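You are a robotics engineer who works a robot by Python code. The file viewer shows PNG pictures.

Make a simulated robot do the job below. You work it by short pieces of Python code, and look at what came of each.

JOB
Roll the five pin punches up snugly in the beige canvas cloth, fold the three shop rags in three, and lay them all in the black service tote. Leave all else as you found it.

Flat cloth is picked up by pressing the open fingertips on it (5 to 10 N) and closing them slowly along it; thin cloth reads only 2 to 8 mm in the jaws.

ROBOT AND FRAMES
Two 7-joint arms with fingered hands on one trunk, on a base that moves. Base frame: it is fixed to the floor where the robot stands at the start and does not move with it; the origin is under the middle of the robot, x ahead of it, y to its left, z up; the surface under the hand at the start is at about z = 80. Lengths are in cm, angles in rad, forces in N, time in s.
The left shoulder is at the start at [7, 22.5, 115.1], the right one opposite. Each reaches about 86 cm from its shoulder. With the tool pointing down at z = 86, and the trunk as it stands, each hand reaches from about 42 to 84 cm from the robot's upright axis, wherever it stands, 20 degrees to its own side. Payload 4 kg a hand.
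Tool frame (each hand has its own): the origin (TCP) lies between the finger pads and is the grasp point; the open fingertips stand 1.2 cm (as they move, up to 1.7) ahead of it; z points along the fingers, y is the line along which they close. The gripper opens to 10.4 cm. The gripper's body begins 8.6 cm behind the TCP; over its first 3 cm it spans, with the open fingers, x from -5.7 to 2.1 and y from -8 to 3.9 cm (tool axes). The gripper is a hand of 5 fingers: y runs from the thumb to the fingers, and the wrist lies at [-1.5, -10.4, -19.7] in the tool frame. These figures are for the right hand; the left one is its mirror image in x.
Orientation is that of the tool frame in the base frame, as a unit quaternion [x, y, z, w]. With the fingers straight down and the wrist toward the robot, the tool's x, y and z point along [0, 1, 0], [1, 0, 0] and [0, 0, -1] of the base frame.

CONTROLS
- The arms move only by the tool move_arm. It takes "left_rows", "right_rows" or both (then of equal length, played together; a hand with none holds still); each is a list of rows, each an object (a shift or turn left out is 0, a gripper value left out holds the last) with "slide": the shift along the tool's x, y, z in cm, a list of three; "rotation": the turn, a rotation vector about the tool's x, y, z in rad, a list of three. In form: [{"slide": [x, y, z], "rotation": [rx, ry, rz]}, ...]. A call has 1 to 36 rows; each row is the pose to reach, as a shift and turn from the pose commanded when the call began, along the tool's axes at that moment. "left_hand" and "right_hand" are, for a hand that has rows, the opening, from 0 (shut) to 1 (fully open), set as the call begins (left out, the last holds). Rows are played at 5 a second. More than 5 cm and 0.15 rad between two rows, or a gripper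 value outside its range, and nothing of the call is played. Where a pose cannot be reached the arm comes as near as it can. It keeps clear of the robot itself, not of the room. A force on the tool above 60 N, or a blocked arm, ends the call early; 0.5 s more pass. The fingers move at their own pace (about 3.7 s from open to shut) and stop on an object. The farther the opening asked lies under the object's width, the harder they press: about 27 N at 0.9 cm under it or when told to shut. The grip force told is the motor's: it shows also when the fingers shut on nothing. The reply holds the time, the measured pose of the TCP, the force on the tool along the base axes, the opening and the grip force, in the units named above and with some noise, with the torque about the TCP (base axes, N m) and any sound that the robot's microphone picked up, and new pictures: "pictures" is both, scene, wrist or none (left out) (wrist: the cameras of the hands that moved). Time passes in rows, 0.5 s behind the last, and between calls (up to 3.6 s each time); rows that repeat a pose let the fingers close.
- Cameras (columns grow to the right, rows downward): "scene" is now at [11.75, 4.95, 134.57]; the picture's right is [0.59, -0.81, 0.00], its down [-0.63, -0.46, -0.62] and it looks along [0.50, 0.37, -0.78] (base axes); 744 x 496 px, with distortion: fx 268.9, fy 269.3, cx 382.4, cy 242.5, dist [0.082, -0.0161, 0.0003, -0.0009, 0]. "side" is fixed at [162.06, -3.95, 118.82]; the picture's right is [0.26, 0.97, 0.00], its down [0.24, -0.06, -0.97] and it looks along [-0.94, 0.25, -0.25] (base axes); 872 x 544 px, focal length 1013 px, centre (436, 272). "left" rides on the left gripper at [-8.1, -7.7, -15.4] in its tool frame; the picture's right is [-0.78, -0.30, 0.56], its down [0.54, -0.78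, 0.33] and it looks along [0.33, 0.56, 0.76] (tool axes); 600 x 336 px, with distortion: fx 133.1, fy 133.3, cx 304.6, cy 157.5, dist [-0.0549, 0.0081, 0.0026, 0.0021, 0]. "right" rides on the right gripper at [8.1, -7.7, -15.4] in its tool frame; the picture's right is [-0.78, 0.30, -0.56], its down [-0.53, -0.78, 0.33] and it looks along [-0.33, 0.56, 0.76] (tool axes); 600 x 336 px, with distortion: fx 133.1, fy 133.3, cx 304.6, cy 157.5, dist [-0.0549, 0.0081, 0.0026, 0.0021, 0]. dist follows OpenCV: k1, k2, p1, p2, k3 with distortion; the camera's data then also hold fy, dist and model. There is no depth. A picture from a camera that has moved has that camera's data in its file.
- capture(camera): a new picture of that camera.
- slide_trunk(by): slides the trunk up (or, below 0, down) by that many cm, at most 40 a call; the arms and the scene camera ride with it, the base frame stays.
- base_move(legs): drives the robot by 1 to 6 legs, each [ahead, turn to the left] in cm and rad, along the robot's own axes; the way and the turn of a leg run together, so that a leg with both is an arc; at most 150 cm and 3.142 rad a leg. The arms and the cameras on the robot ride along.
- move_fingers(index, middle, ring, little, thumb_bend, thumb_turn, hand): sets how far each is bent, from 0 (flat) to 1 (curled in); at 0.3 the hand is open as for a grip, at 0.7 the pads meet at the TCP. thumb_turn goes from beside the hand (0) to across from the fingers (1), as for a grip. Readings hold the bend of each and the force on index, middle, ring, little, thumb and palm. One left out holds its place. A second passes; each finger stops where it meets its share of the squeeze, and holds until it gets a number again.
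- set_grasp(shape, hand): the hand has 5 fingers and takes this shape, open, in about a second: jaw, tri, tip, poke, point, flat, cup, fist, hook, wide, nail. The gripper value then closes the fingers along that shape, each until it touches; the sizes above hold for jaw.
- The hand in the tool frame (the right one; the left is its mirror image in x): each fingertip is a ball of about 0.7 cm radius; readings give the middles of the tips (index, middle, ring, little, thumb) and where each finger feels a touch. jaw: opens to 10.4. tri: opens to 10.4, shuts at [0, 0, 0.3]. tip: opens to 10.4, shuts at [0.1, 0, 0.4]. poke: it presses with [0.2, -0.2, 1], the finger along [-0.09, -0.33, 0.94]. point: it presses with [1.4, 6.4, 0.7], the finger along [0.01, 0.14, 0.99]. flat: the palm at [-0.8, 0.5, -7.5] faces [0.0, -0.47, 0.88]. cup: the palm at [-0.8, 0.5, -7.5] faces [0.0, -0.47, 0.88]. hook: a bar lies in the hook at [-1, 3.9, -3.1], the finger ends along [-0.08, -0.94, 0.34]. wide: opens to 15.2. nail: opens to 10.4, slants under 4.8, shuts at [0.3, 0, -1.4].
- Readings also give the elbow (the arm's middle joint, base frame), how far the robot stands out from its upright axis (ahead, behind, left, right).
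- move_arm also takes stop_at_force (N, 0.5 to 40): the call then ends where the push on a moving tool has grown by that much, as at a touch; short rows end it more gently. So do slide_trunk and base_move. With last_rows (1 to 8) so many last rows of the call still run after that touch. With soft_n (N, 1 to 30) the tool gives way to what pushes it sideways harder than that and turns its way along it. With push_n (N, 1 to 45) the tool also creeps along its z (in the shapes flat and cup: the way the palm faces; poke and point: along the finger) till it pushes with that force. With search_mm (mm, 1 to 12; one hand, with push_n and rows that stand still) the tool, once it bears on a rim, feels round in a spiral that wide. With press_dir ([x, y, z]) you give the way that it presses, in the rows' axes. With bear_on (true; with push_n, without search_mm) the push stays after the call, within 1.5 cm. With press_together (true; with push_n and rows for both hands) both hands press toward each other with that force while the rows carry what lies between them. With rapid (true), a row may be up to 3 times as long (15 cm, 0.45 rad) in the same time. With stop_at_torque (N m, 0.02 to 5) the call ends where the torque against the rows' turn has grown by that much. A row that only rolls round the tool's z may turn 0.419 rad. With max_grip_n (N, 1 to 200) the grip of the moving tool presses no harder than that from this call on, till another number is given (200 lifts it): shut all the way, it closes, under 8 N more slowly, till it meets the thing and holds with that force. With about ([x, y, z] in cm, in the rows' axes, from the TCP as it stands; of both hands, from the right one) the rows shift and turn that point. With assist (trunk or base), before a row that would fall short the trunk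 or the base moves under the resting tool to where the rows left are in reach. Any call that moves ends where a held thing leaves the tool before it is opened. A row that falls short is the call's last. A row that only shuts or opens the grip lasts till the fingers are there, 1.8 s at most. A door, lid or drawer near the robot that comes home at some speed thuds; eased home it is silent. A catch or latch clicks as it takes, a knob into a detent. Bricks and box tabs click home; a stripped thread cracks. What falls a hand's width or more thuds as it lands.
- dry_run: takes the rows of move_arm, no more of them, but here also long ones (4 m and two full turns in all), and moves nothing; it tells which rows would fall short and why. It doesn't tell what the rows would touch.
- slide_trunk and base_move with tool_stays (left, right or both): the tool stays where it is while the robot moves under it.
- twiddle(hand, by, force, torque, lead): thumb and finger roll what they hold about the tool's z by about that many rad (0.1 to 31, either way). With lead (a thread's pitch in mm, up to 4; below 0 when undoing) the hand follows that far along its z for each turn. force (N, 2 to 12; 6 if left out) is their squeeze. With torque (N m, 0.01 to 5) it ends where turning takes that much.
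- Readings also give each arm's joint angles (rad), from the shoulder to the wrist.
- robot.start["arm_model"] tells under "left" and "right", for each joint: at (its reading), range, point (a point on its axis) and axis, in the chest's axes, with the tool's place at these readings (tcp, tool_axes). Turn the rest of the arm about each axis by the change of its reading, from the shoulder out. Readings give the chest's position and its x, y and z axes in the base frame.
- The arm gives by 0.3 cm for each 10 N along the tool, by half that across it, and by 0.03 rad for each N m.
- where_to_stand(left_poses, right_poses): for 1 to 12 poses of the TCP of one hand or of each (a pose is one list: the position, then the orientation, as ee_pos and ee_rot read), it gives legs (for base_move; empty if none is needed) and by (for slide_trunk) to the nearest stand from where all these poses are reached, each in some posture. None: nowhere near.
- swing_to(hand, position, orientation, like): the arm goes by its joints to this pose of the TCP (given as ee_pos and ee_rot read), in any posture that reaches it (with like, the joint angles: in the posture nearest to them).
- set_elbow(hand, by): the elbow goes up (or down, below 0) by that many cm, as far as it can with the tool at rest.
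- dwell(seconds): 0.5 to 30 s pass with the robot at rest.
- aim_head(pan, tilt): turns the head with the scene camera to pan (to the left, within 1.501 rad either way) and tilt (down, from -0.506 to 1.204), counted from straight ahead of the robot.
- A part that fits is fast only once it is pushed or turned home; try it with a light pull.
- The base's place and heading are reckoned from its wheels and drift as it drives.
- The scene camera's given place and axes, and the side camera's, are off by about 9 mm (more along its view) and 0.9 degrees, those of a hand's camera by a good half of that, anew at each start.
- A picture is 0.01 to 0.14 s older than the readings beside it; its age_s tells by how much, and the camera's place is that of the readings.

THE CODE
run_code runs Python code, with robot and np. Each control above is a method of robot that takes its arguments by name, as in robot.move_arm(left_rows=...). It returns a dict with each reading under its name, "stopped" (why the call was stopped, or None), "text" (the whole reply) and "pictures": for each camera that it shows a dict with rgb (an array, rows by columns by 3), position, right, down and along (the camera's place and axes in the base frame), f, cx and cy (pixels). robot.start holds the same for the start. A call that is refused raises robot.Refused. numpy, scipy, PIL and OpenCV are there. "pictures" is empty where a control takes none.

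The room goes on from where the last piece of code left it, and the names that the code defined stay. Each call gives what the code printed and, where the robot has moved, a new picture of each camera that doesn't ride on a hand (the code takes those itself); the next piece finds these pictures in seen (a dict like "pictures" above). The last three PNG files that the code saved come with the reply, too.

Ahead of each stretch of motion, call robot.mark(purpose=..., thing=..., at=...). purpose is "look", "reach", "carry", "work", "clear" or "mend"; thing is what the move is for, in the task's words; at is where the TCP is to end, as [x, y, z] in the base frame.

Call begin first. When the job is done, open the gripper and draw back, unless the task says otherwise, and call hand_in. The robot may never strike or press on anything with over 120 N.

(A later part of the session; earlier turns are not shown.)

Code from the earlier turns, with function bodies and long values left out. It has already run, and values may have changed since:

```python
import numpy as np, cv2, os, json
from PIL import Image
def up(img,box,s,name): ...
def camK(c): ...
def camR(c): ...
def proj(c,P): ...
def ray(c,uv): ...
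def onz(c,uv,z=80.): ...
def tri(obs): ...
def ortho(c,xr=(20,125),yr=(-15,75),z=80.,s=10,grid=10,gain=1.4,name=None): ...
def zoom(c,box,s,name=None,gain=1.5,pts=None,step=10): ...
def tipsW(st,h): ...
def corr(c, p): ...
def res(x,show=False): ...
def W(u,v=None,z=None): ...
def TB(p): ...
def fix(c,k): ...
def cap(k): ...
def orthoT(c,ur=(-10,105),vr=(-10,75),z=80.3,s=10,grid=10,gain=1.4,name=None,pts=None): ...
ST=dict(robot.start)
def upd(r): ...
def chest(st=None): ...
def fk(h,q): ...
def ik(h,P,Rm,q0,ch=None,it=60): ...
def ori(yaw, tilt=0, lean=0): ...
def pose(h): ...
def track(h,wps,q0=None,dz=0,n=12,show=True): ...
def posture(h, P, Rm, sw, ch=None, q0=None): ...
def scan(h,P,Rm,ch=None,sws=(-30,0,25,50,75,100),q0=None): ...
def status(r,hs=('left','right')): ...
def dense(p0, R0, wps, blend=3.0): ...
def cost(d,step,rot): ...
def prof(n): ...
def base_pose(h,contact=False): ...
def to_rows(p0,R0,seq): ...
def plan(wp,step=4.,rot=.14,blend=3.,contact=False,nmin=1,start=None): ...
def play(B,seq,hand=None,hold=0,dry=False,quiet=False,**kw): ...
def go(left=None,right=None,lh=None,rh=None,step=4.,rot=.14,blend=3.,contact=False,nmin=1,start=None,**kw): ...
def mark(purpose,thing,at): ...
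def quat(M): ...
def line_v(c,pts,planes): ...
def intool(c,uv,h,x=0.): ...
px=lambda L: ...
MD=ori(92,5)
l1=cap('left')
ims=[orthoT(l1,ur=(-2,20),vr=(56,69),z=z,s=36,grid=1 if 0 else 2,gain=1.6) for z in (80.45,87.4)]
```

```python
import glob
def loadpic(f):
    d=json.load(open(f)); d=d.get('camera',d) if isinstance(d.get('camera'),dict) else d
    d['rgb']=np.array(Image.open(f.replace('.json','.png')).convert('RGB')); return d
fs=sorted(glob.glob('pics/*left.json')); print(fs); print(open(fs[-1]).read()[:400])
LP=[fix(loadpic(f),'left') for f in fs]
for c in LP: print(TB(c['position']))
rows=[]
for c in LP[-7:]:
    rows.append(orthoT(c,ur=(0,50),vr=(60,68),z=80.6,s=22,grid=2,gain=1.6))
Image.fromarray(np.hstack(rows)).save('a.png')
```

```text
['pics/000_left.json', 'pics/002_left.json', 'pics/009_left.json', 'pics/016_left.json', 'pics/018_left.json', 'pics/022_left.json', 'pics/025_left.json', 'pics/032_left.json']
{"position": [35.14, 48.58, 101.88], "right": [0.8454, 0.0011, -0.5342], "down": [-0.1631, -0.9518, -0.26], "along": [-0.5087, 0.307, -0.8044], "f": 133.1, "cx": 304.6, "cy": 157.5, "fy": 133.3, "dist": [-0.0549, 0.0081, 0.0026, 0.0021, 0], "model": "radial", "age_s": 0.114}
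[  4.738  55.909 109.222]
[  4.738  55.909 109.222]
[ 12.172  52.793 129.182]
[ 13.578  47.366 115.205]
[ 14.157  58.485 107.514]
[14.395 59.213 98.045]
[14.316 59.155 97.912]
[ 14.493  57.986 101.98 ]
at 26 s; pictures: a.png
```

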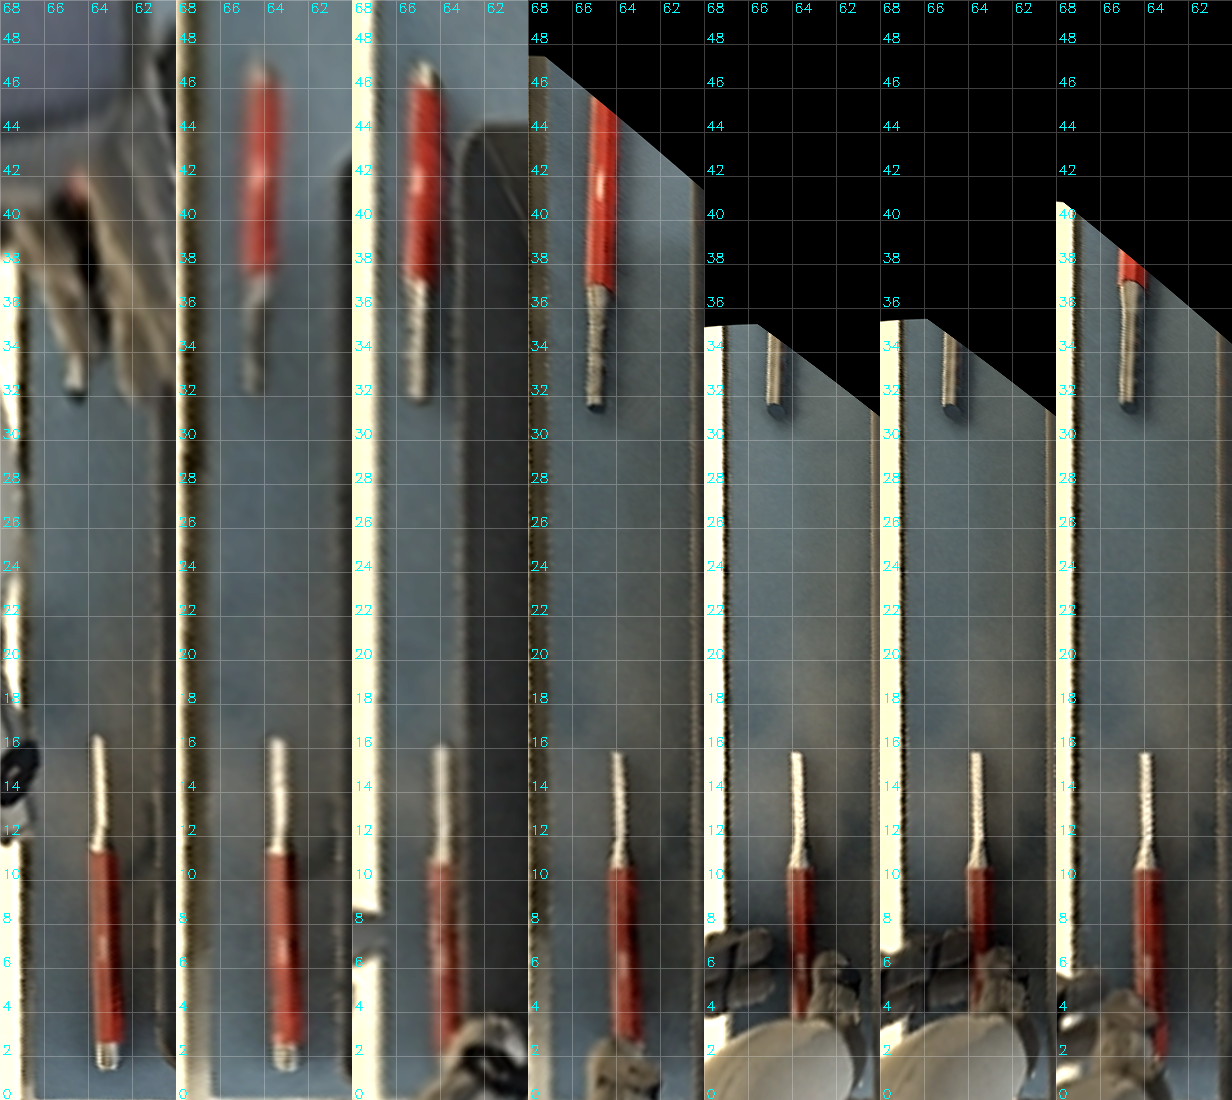

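```python
mark('mend','pin punch behind the tote',W(6.3,63.85,81.1))
MD=ori(92,8)
go(left=[(W(6.3,63.85,82.5),MD)],lh=0.21,step=1.2)
go(left=[(W(6.3,63.85,80.75),MD)],step=.35,stop_at_force=5)
print(ST['left_fingertips'], TB(tipsW(ST,'left'))[[0,1,4]])
print([l for l in ST['text'].split('\n') if 'touch' in l])
l1=cap('left')
zoom(l1,(260,140,380,230),9,'a.png',gain=1.8,step=10,pts=proj(l1,tipsW(ST,'left')))
```

```text
left T [ 6.32 63.89 82.45] w 2.09 gf 0.1 F [-0.8, 1.1, -0.2] ff [0.0, 0.1, 0.0, 0.0, 0.1, 0.1] el [-26.  55. 107.] q [-0.58  0.2   0.54  1.93 -0.07 -1.52  1.61]
  | left joints allow a turn about the tool's z of: [1.396, -3.316]
STOPPED: stopped in row 6 (left hand): the force on the tool changed by as much as was asked; the commanded pose now lies on the row's line, as far along as the tool got
left T [ 6.36 63.88 81.44] w 2.12 gf 0.1 F [-1.4, 0.6, 0.5] ff [0.5, 0.1, 0.0, 0.0, 0.0, 0.0] el [-26.  56. 108.] q [-0.59  0.23  0.51  1.9  -0.06 -1.49  1.66]
  | left joints allow a turn about the tool's z of: [1.396, -3.142] / stopped in row 6 (left hand): the force on the tool changed by as much as was asked; the commanded pose now lies on the row's line, as far along as the tool got
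  off left 0.69 0.005
[[-0.83, 1.7, 0.39], [0.88, 1.77, 0.42], [2.51, -0.83, -5.56], [3.61, -0.87, -6.14], [0.05, -1.79, 0.33]] [[ 7.141 65.541 80.825]
 [ 5.43  65.55  80.784]
 [ 6.373 62.064 81.355]]
['left_touch: [[-0.34, 1.88, 1.17], -, -, -, -]']
at 29 s; pictures: scene, side, a.png
```

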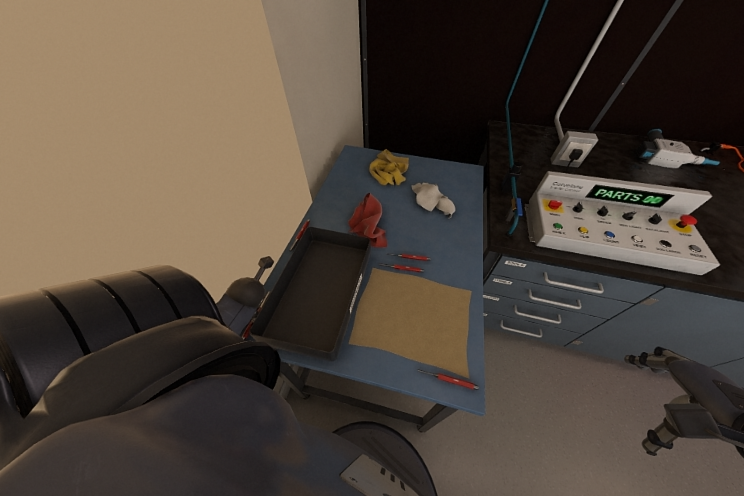

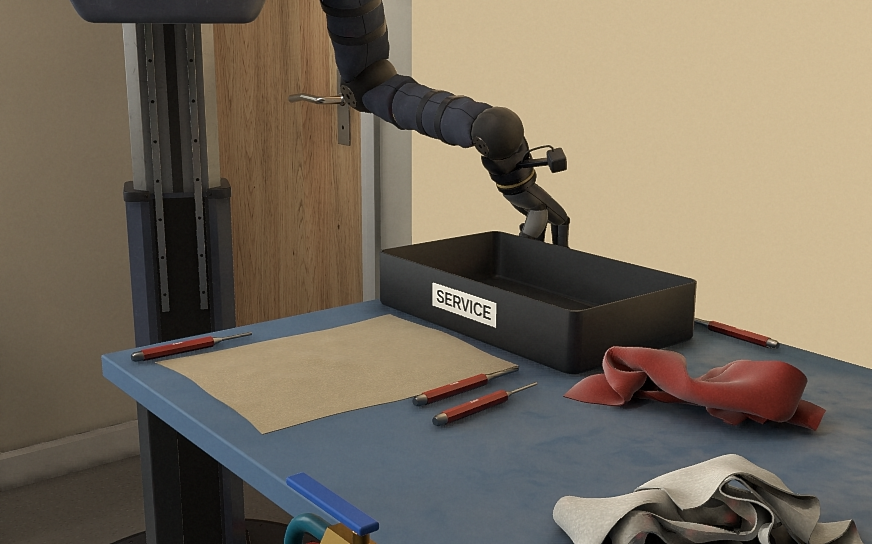

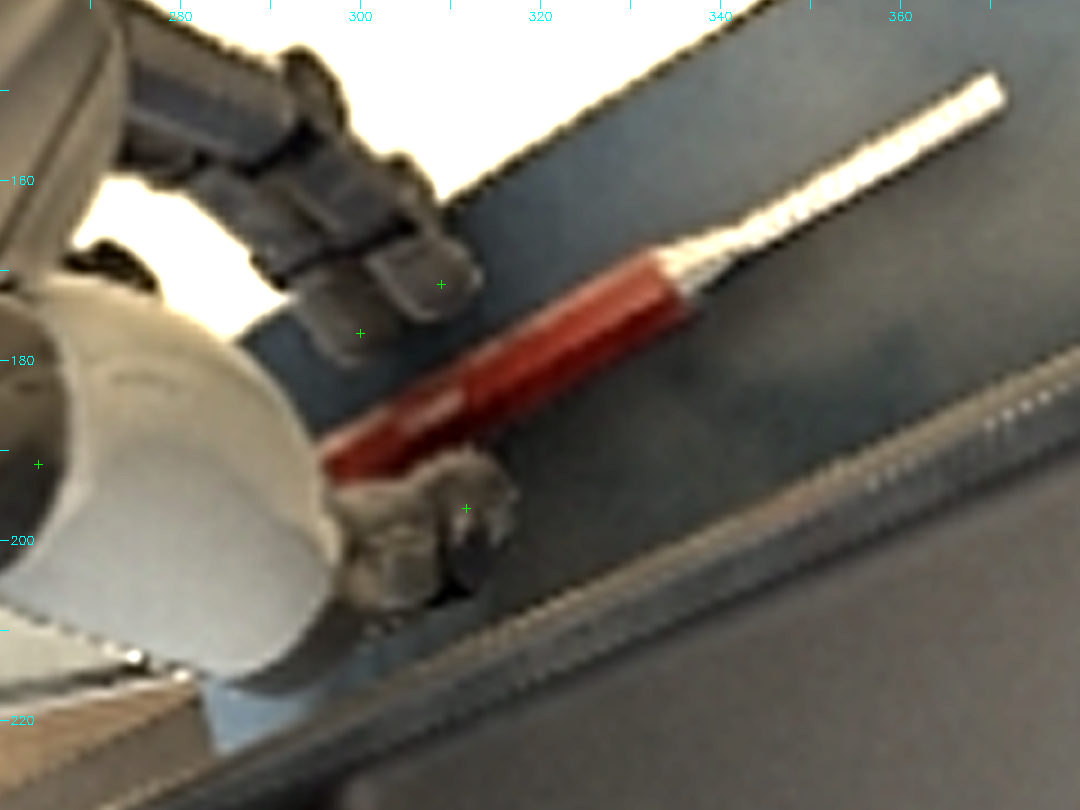

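```python
mark('mend','pin punch behind the tote',W(6.3,63.8,92))
go(left=[(W(6.3,64,88),ori(92,8)),(W(6.3,61,92.5),ori(92,2))],blend=2)
status(robot.set_grasp(shape='nail',hand='left'),('left',)); print(ST['left_fingertips'],ST['left_bend'])
go(left=[(W(6.3,63.2,91.5),ori(92,4))],lh=0.22,nmin=3,hold=0)
print(ST['left_fingertips'],ST['left_bend'])
sd1=cap('side')
zoom(sd1,(470,90,620,250),7,'a.png',gain=1.5,pts=proj(sd1,tipsW(ST,'left')))
```

```text
left T [ 6.23 61.01 92.51] w 2.2 gf 0.1 F [-2.1, 0.3, 0.0] ff [0.1, 0.1, 0.0, 0.0, 0.0, 0.0] el [-25.  57. 108.] q [-0.6   0.27  0.49  2.26 -0.13 -1.88  1.66]
  | left joints allow a turn about the tool's z of: [5.585, -0.175]
left T [ 6.27 61.02 92.5 ] w 10.27 gf 0.0 F [-1.9, 1.1, -0.2] ff [0.0, 0.1, 0.1, 0.0, 0.0, 0.1] el [-25.  57. 108.] q [-0.6   0.27  0.49  2.26 -0.13 -1.88  1.66]
[[-0.11, 5.78, 0.32], [1.0, -0.36, -4.47], [2.47, -0.84, -5.56], [3.61, -0.87, -6.14], [0.05, -5.77, 0.13]] [0.31, 0.91, 0.95, 0.96, 0.31, 0.97]
left T [ 6.31 63.19 91.49] w 3.68 gf 1.6 F [-0.1, 1.1, 0.3] ff [0.0, 0.1, 0.0, 0.0, 0.1, 0.0] el [-26.  57. 108.] q [-0.62  0.27  0.57  2.21 -0.06 -1.8   1.62]
  | left joints allow a turn about the tool's z of: [5.236, -3.491]
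[[-0.25, 2.2, -1.34], [0.84, -0.4, -4.71], [2.47, -0.84, -5.56], [3.61, -0.87, -6.14], [-0.13, -2.44, -1.48]] [0.7, 0.93, 0.95, 0.96, 0.41, 1.0]
at 32 s; pictures: scene, side, a.png
```

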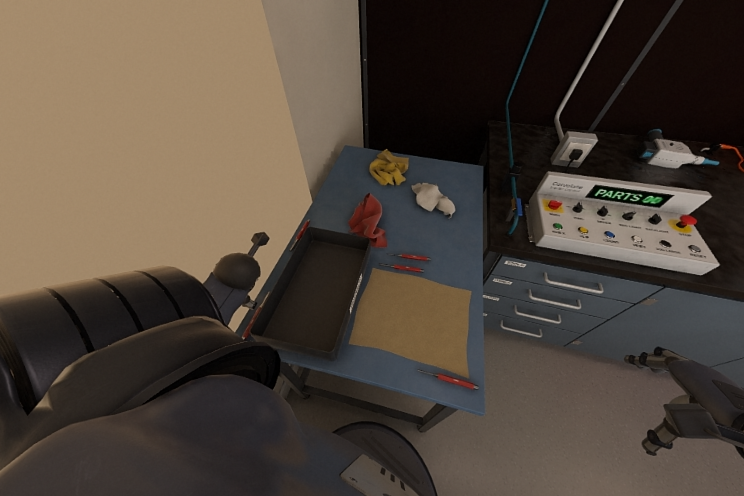

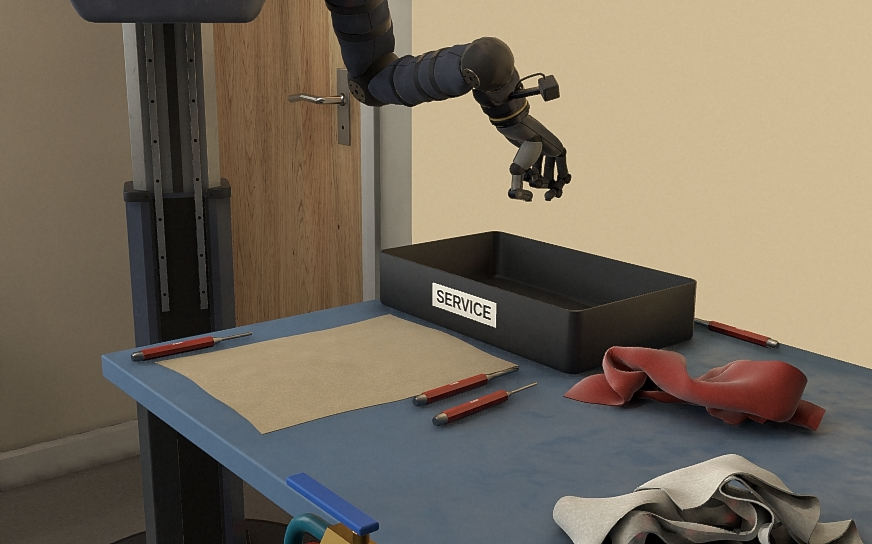

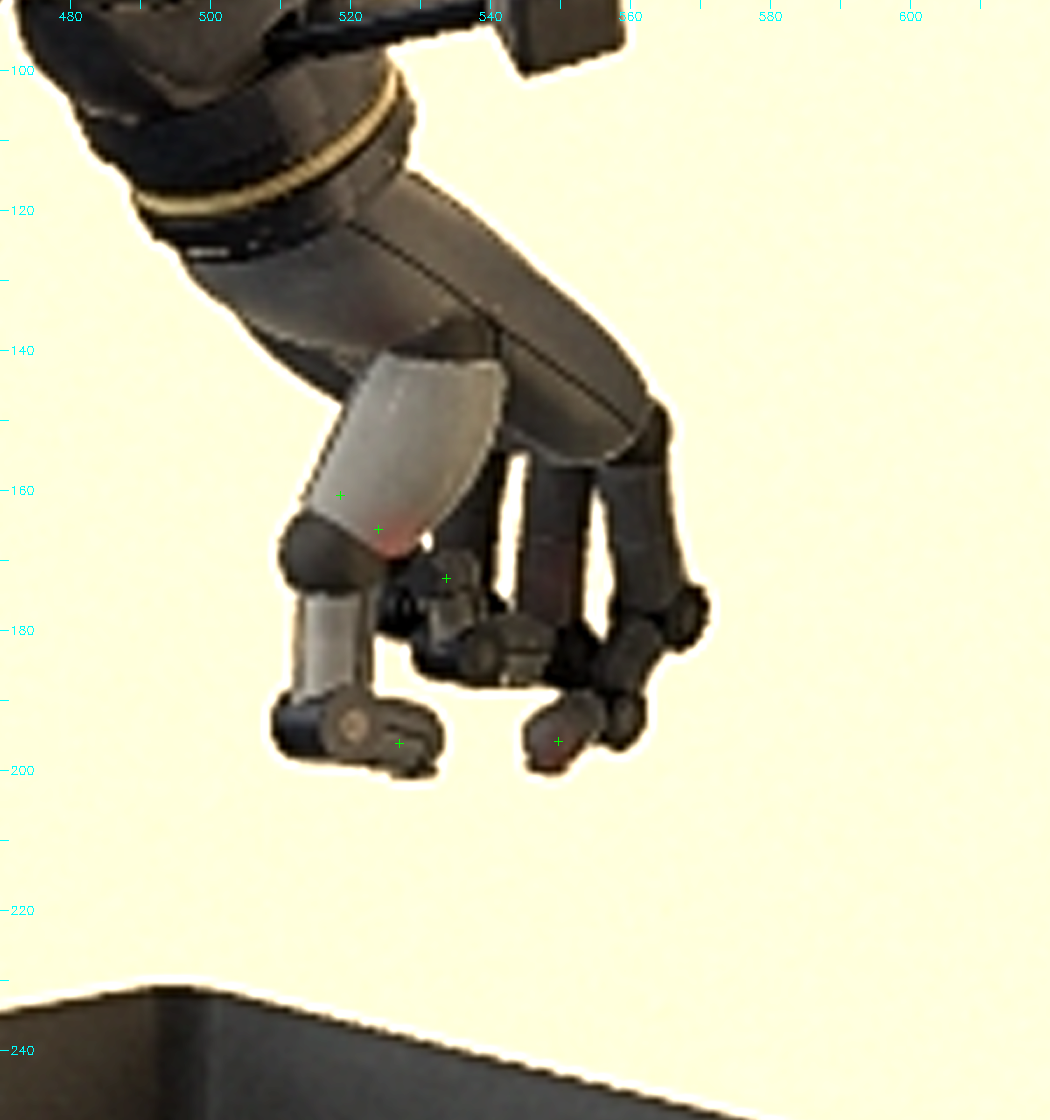

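```python
r=robot.capture(camera='side'); print(r['text'][:300]); sd1=fix(r['pictures']['side'],'side')
zoom(sd1,(490,120,590,220),10,'a.png',gain=1.5,pts=proj(sd1,tipsW(ST,'left')))
px=lambda L:[(470+a/7,90+b/7) for a,b in L]
print(intool(sd1,px([(436,772),(400,778),(290,756),(272,722),(295,640),(278,550),(330,430),(375,355),(400,743)]),'left',0.)[:,1:].round(2).tolist())
print(intool(sd1,px([(545,773),(523,738),(625,750),(647,715),(710,615),(672,425),(558,741)]),'left',-.2)[:,1:].round(2).tolist())
```

```text
taken
[[-1.16, -0.79], [-2.21, -0.72], [-5.46, -1.32], [-6.04, -2.04], [-5.55, -3.69], [-6.21, -5.53], [-4.96, -7.92], [-3.83, -9.42], [-2.29, -1.45]]
[[1.92, -0.66], [1.17, -1.43], [4.34, -1.04], [4.95, -1.76], [6.68, -3.84], [5.01, -7.9], [2.25, -1.32]]
at 32 s; pictures: a.png
```

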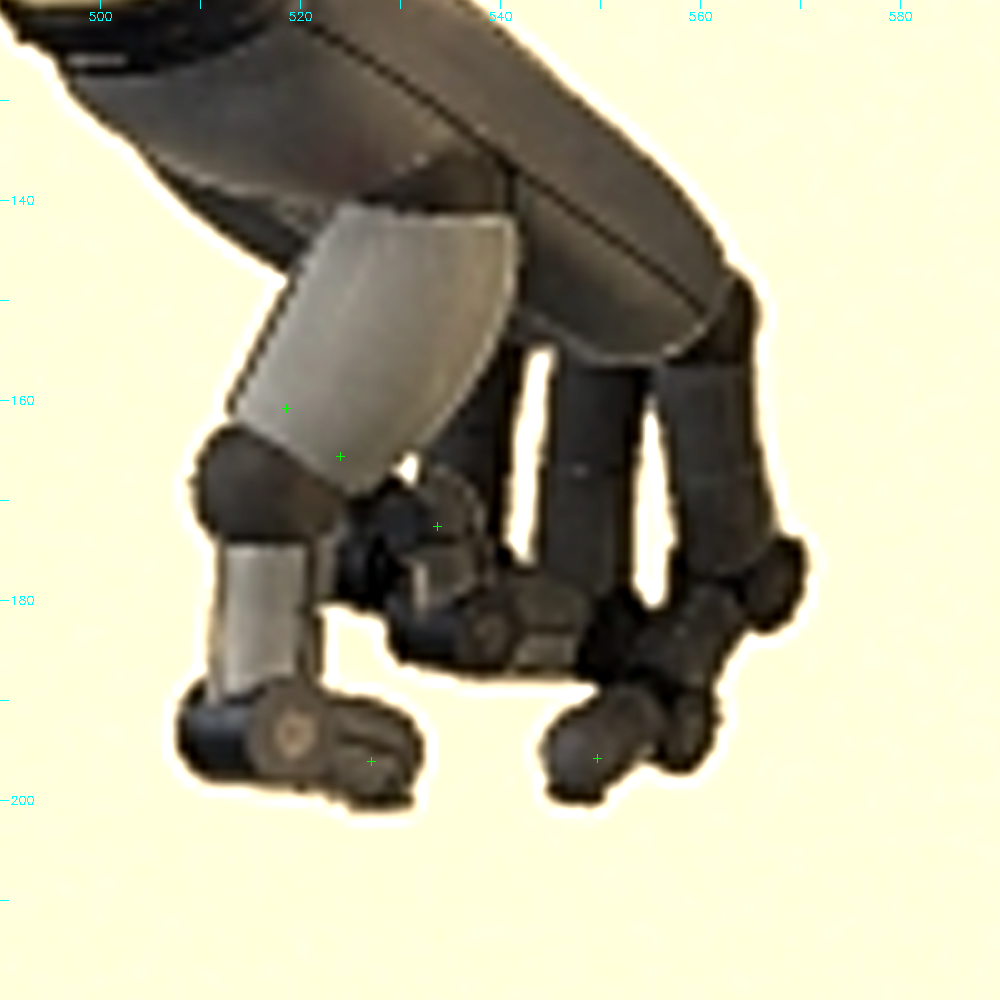

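```python
mark('work','black service tote, eased aside to reach the punch',W(7,56.8,85.7))
M=ori(90,0)
go(left=[(W(7,59.9,88.5),M),(W(7,59.8,85.7),M,1.0),(W(7,56.8,85.7),M)],step=1.2,rot=.1,stop_at_force=10)
l1=cap('left')
print([l for l in ST['text'].split('\n') if 'touch' in l])
s1=cap('scene')
a=orthoT(s1,ur=(-5,50),vr=(28,70),z=80.1,s=16,grid=5,gain=2.2); b=orthoT(l1,ur=(-5,50),vr=(28,70),z=87.35,s=16,grid=5,gain=2); Image.fromarray(np.hstack([a,b])).save('a.png')
```

```text
left T [ 6.96 56.83 85.74] w 2.32 gf 0.1 F [-1.8, 1.6, -0.2] ff [0.6, 0.1, 0.0, 0.0, 0.0, 0.0] el [-25.  54. 106.] q [-0.54  0.19  0.28  2.09 -0.33 -1.74  1.75]
  | left joints allow a turn about the tool's z of: [1.571, -0.873]
['left_touch: [[-0.29, 1.21, -1.3], -, -, -, -]']
at 37 s; pictures: scene, side, a.png
```

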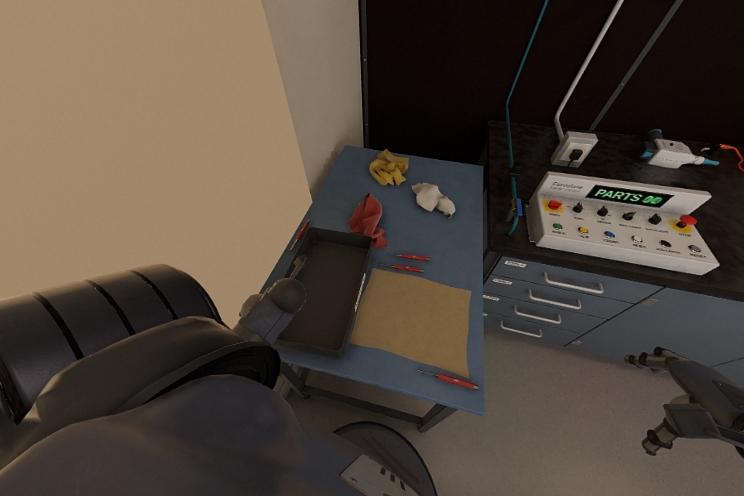

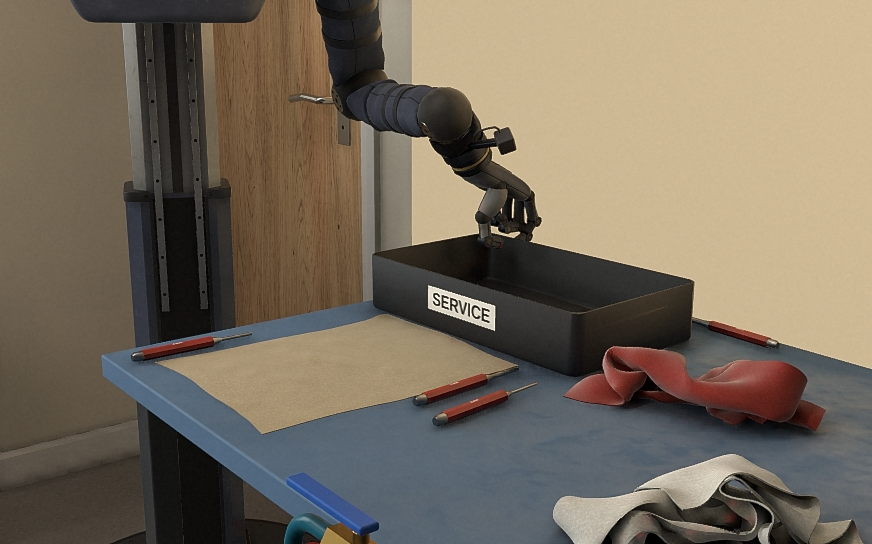

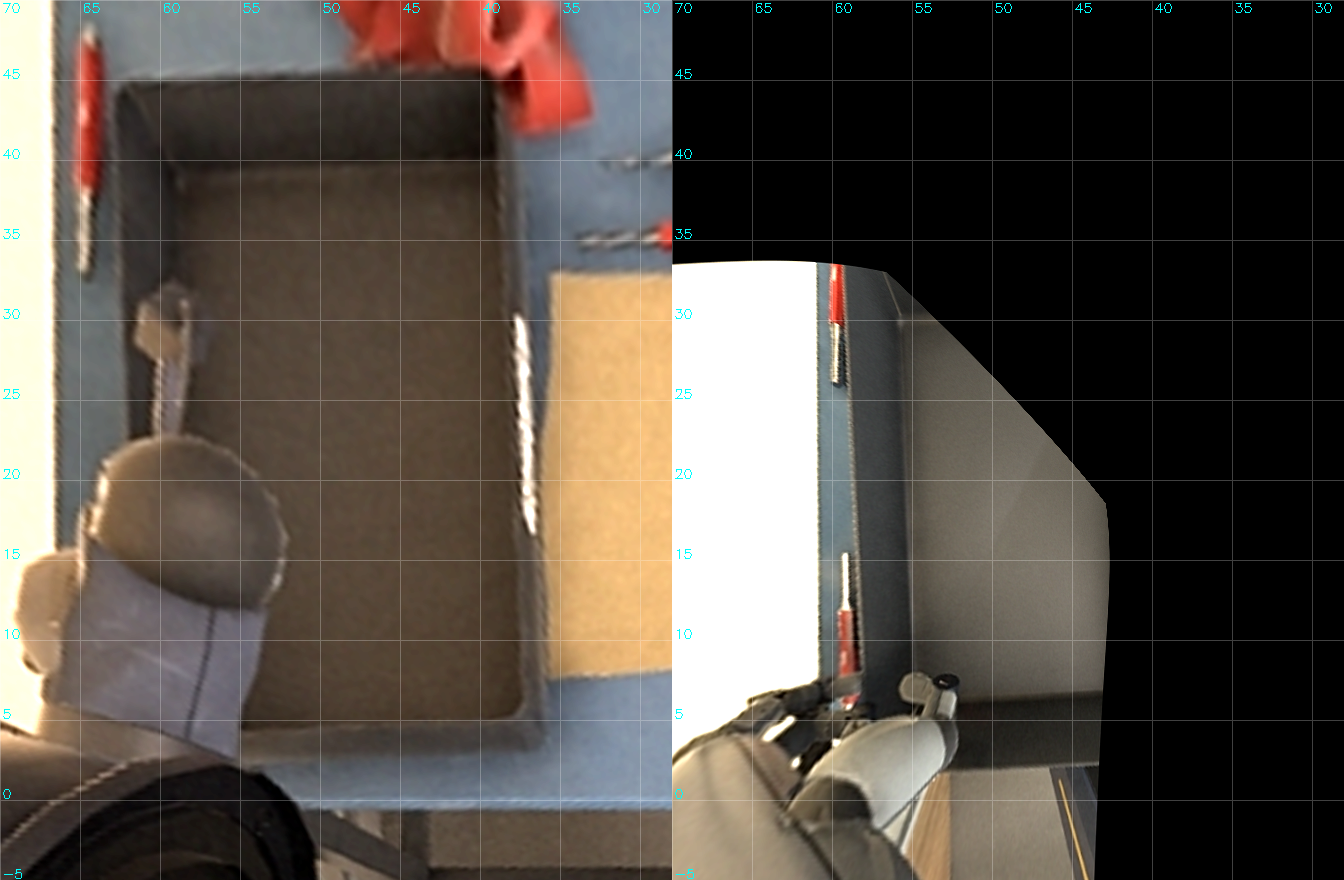

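```python
mark('reach','pin punch behind the tote',W(6.15,63.8,79.4))
MD=ori(92,1.5)
go(left=[(W(7,57.3,88.3),M,1.0),(W(6.15,63.85,88.3),MD,1.5),(W(6.15,63.85,79.75),MD)],step=2,lh=0.21,stop_at_force=8)
l1=cap('left')
zoom(l1,(260,130,380,220),9,'a.png',gain=1.8,step=10,pts=proj(l1,tipsW(ST,'left')))
print([l for l in ST['text'].split('\n') if 'touch' in l])
```

```text
left T [ 6.13 63.84 79.72] w 2.2 gf 0.0 F [-1.7, -0.3, 0.6] ff [0.0, 0.0, 0.1, 0.0, 0.1, 0.1] el [-25.  55. 107.] q [-0.57  0.22  0.42  1.84 -0.22 -1.48  1.75]
  | left joints allow a turn about the tool's z of: [6.283, -3.316]
[]
at 44 s; pictures: scene, side, a.png
```

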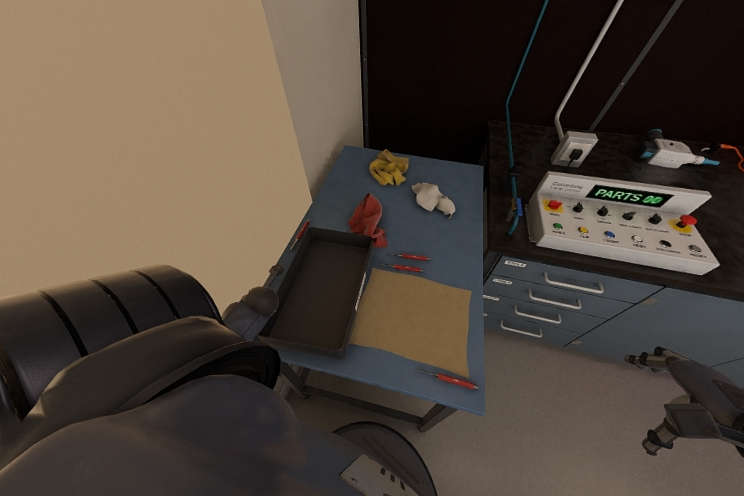

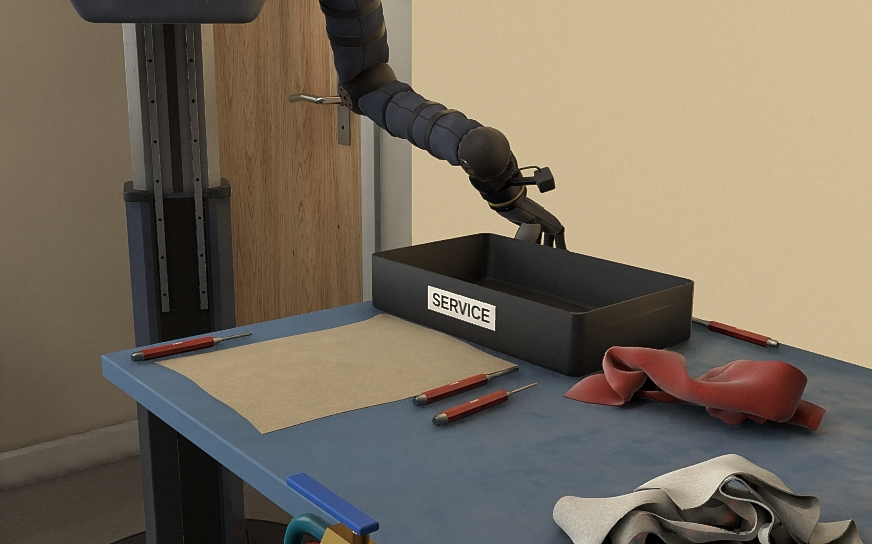

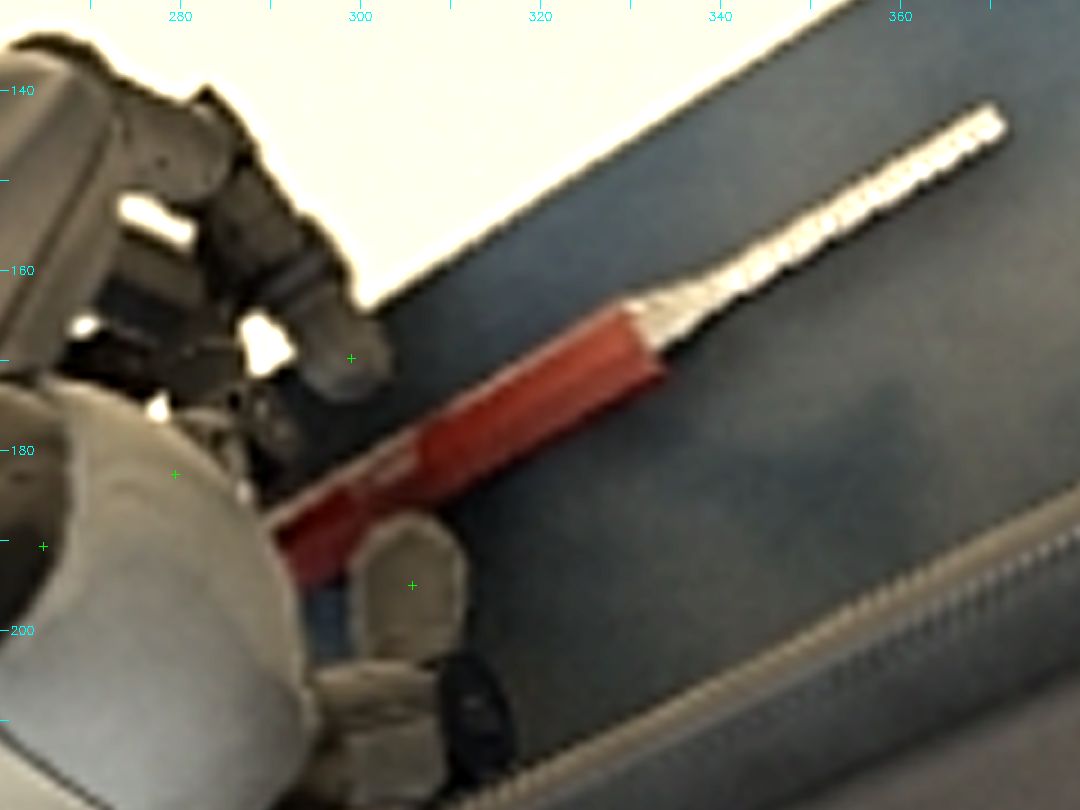

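```python
def still(h,n): return {h+'_rows':[dict(slide=[0,0,0],rotation=[0,0,0])]*n}
def touch(): print([l for l in ST['text'].split('\n') if 'touch' in l])
status(robot.move_arm(left_rows=[dict(slide=[0,0,.3])]*4,push_n=3),('left',)); touch()
status(robot.move_arm(**still('left',4),left_hand=0,max_grip_n=6,push_n=3),('left',)); touch(); print(ST['left_fingertips'])
l1=cap('left')
zoom(l1,(260,130,380,220),9,'a.png',gain=1.8,step=10,pts=proj(l1,tipsW(ST,'left')))
```

```text
left T [ 6.12 63.83 79.31] w 2.29 gf 0.1 F [-0.7, 0.5, 2.3] ff [2.2, 0.0, 0.1, 0.1, 0.1, 0.0] el [-25.  55. 107.] q [-0.56  0.22  0.41  1.83 -0.22 -1.47  1.76]
  | left joints allow a turn about the tool's z of: [6.283, -3.316]
['left_touch: [[-0.59, 1.96, -0.69], -, -, -, -]']
left T [ 6.14 63.76 79.37] w 0.7 gf 6.0 F [-0.1, -0.3, 3.3] ff [9.1, 0.0, 0.0, 0.0, 7.3, 0.0] el [-25.  55. 107.] q [-0.56  0.22  0.41  1.83 -0.22 -1.47  1.76]
  | left joints allow a turn about the tool's z of: [6.283, -3.316]
['left_touch: [[-0.52, 0.53, -1.15], -, -, -, [-0.36, -0.88, -1.55]]']
[[-0.47, 0.6, -1.38], [0.9, -0.29, -5.68], [2.45, -0.65, -6.41], [3.57, -0.63, -6.96], [-0.27, -1.51, -1.53]]
at 48 s; pictures: scene, side, a.png
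```

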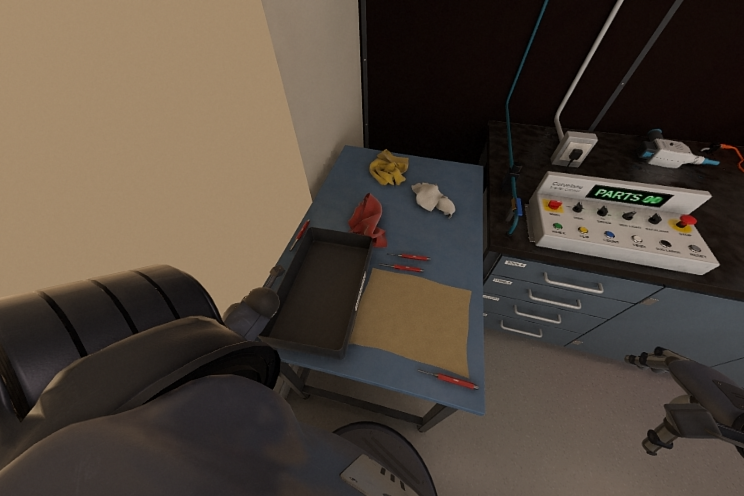

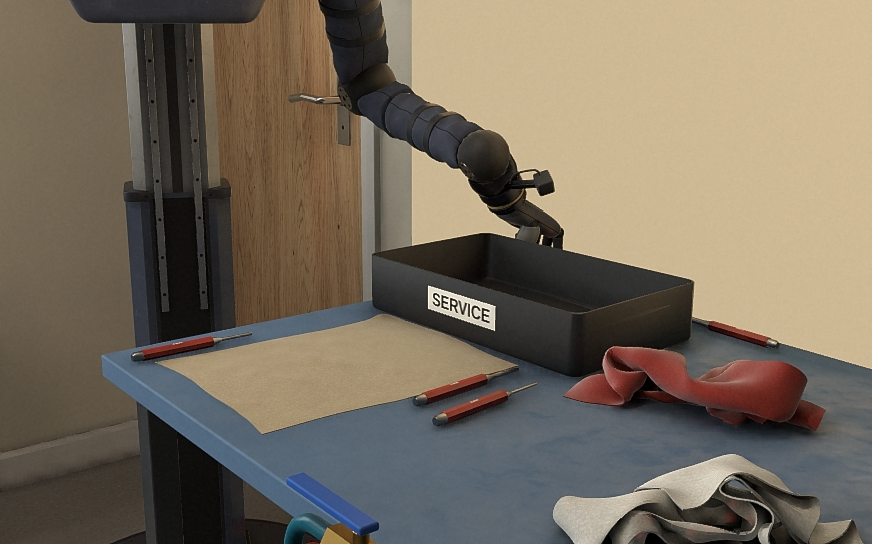

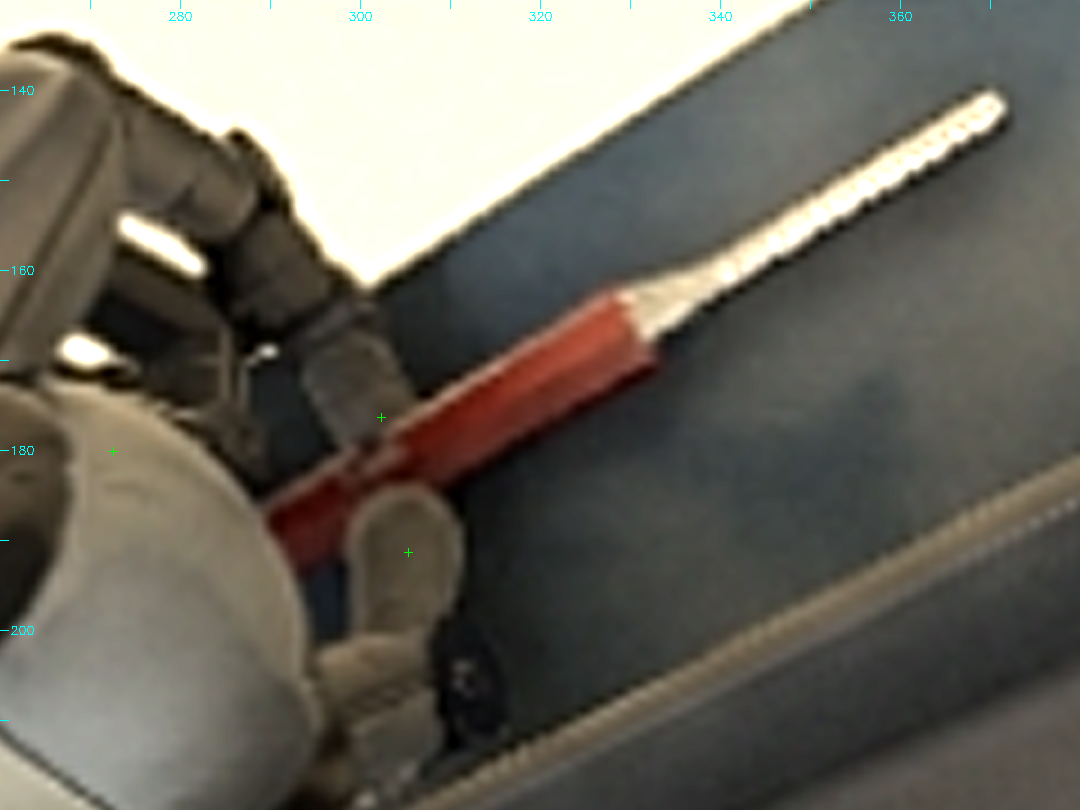

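```python
mark('carry','pin punch',W(19.7,13.1,79.6))
p,_=pose('left'); t=TB(p)
B={'left':base_pose('left',True)}
zs=[.6,1.4,2.2,3.4,5,7,9,10.4,11]
play(B,{'left':[(W(t[0],t[1],t[2]+z),MD) for z in zs]}); touch(); print(ST['left_fingertips'])
l1=cap('left')
zoom(l1,(260,130,380,220),9,'a.png',gain=1.8,step=10,pts=proj(l1,tipsW(ST,'left')))
```

```text
left T [ 6.08 63.81 90.35] w 0.64 gf 6.4 F [-0.7, 0.9, -1.6] ff [5.2, 0.0, 0.0, 0.0, 4.9, 0.0] el [-26.  57. 108.] q [-0.62  0.26  0.54  2.17 -0.13 -1.77  1.63]
  | left joints allow a turn about the tool's z of: [6.283, -3.665]
['left_touch: [[0.05, 0.17, -0.89], -, -, -, [-0.31, -1.05, -1.07]]']
[[-0.38, 0.71, -1.31], [0.92, -0.28, -5.76], [2.54, -0.33, -6.6], [3.74, -0.54, -7.07], [-0.27, -1.51, -1.53]]
at 50 s; pictures: scene, side, a.png
```

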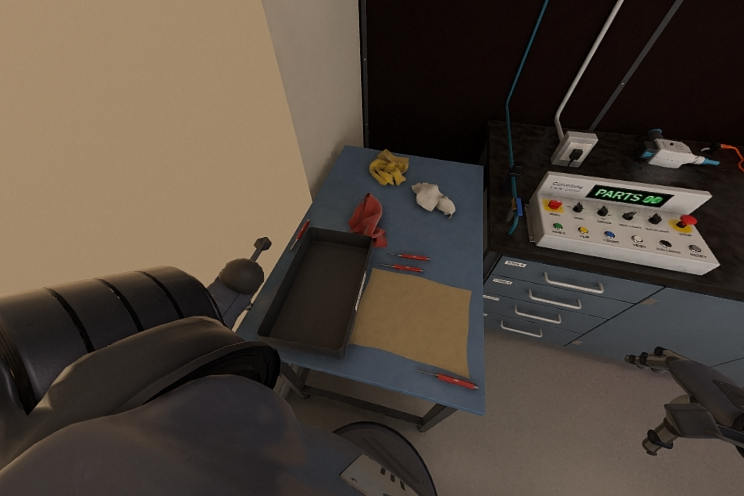

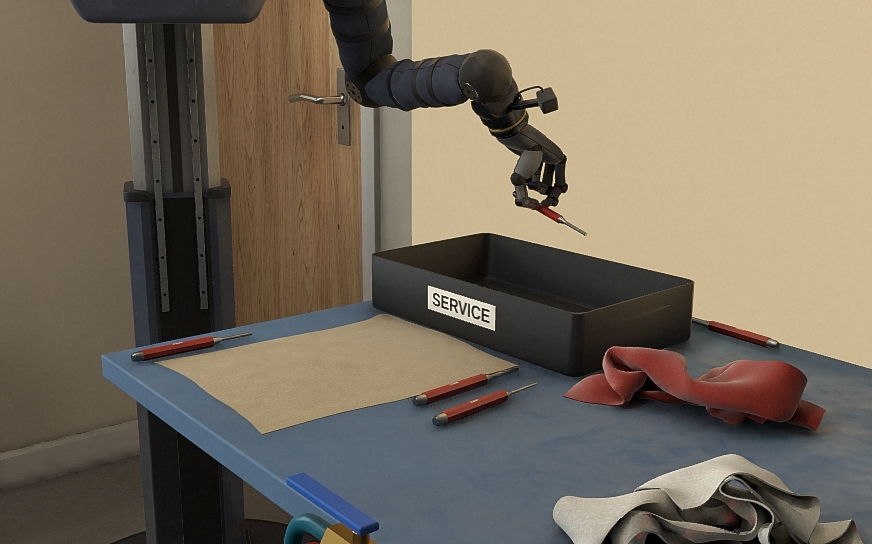

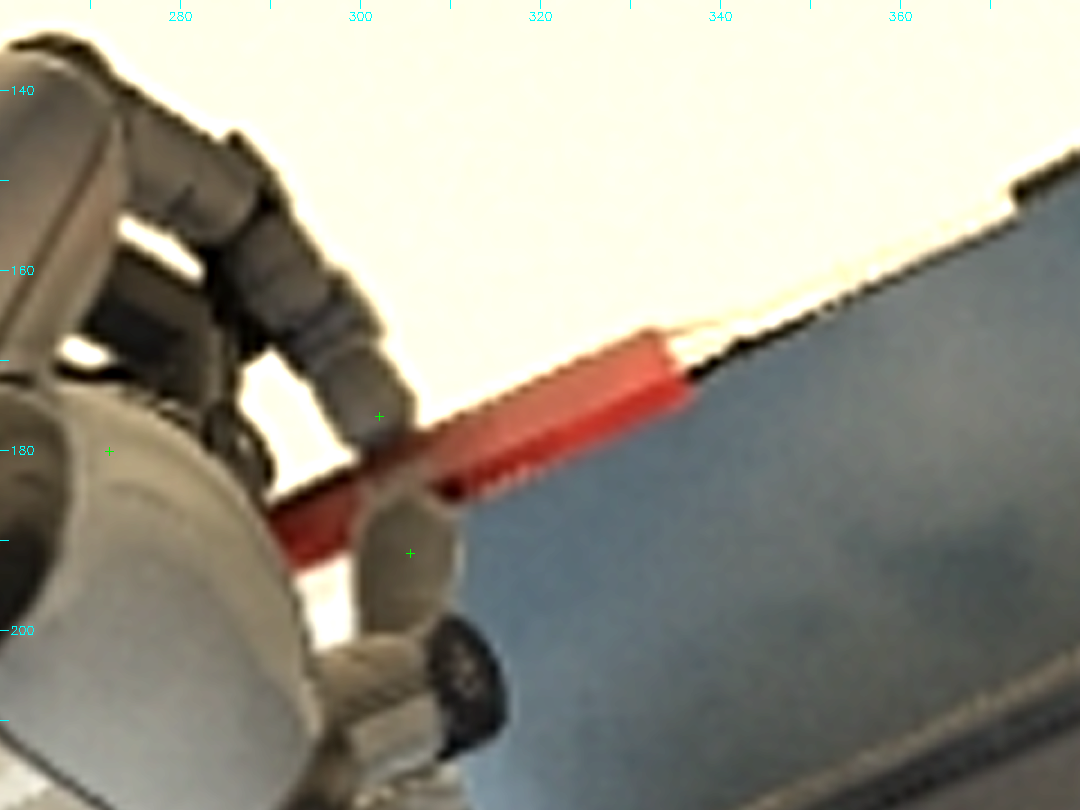

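```python
wp=[(W(8,59,94),ori(85,0,4),3),(W(17,42,94),ori(10,0,6),8),(W(20.6,20,90),ori(-65,0,6),6),(W(20.7,13.1,84),ori(-90,0,6))]
go(left=wp,dry=True)
go(left=wp,step=3.5,rot=.13); touch()
l1=cap('left'); sd1=cap('side')
zoom(sd1,(150,220,450,440),4,'a.png',gain=1.3,step=10,pts=proj(sd1,tipsW(ST,'left')))
orthoT(l1,ur=(0,40),vr=(0,40),z=80.2,s=20,grid=5,gain=1.3,name='b.png')
```

```text
dry 25 left hand would fall short: row 25 (row 25: the arm would meet the robot's body; short by 0.5 cm and 2.426 rad; another posture of the arm reaches the last pose; with assist the robot looks for a place from which the rows are in reach)
left fingertips at the last pose, as now bent (base frame): [[57.8, 8.8, 85.4], [59.1, 10.5, 89.7], [60.6, 11.2, 90.3], [61.7, 11.8, 90.7], [57.1, 10.9, 85.6]]
STOPPED: stopped in row 13 (left hand): the arm was blocked; the commanded pose is now the measured one
left T [15.73 43.82 93.91] w 0.64 gf 5.2 F [-0.9, 0.8, 0.1] ff [5.3, 0.0, 0.0, 0.0, 4.9, 0.0] el [-19.  64. 111.] q [-0.58  0.6   0.1   2.34  0.03 -1.32  1.15]
  | left joints allow a turn about the tool's z of: [1.047, -1.222] / the left forearm leant on something, up to 49 N / hardest press of base, trunk or arm so far: 48 N / stops so far: 1 / stopped in row 13 (left hand): the arm was blocked; the commanded pose is now the measured one
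  off left 32.66 1.917
['left_touch: [[0.05, 0.25, -0.92], -, -, -, [-0.34, -1.02, -0.94]]']
at 53 s; hardest press of base, trunk or arm so far: 48 N; pictures: scene, side, a.png, b.png
```

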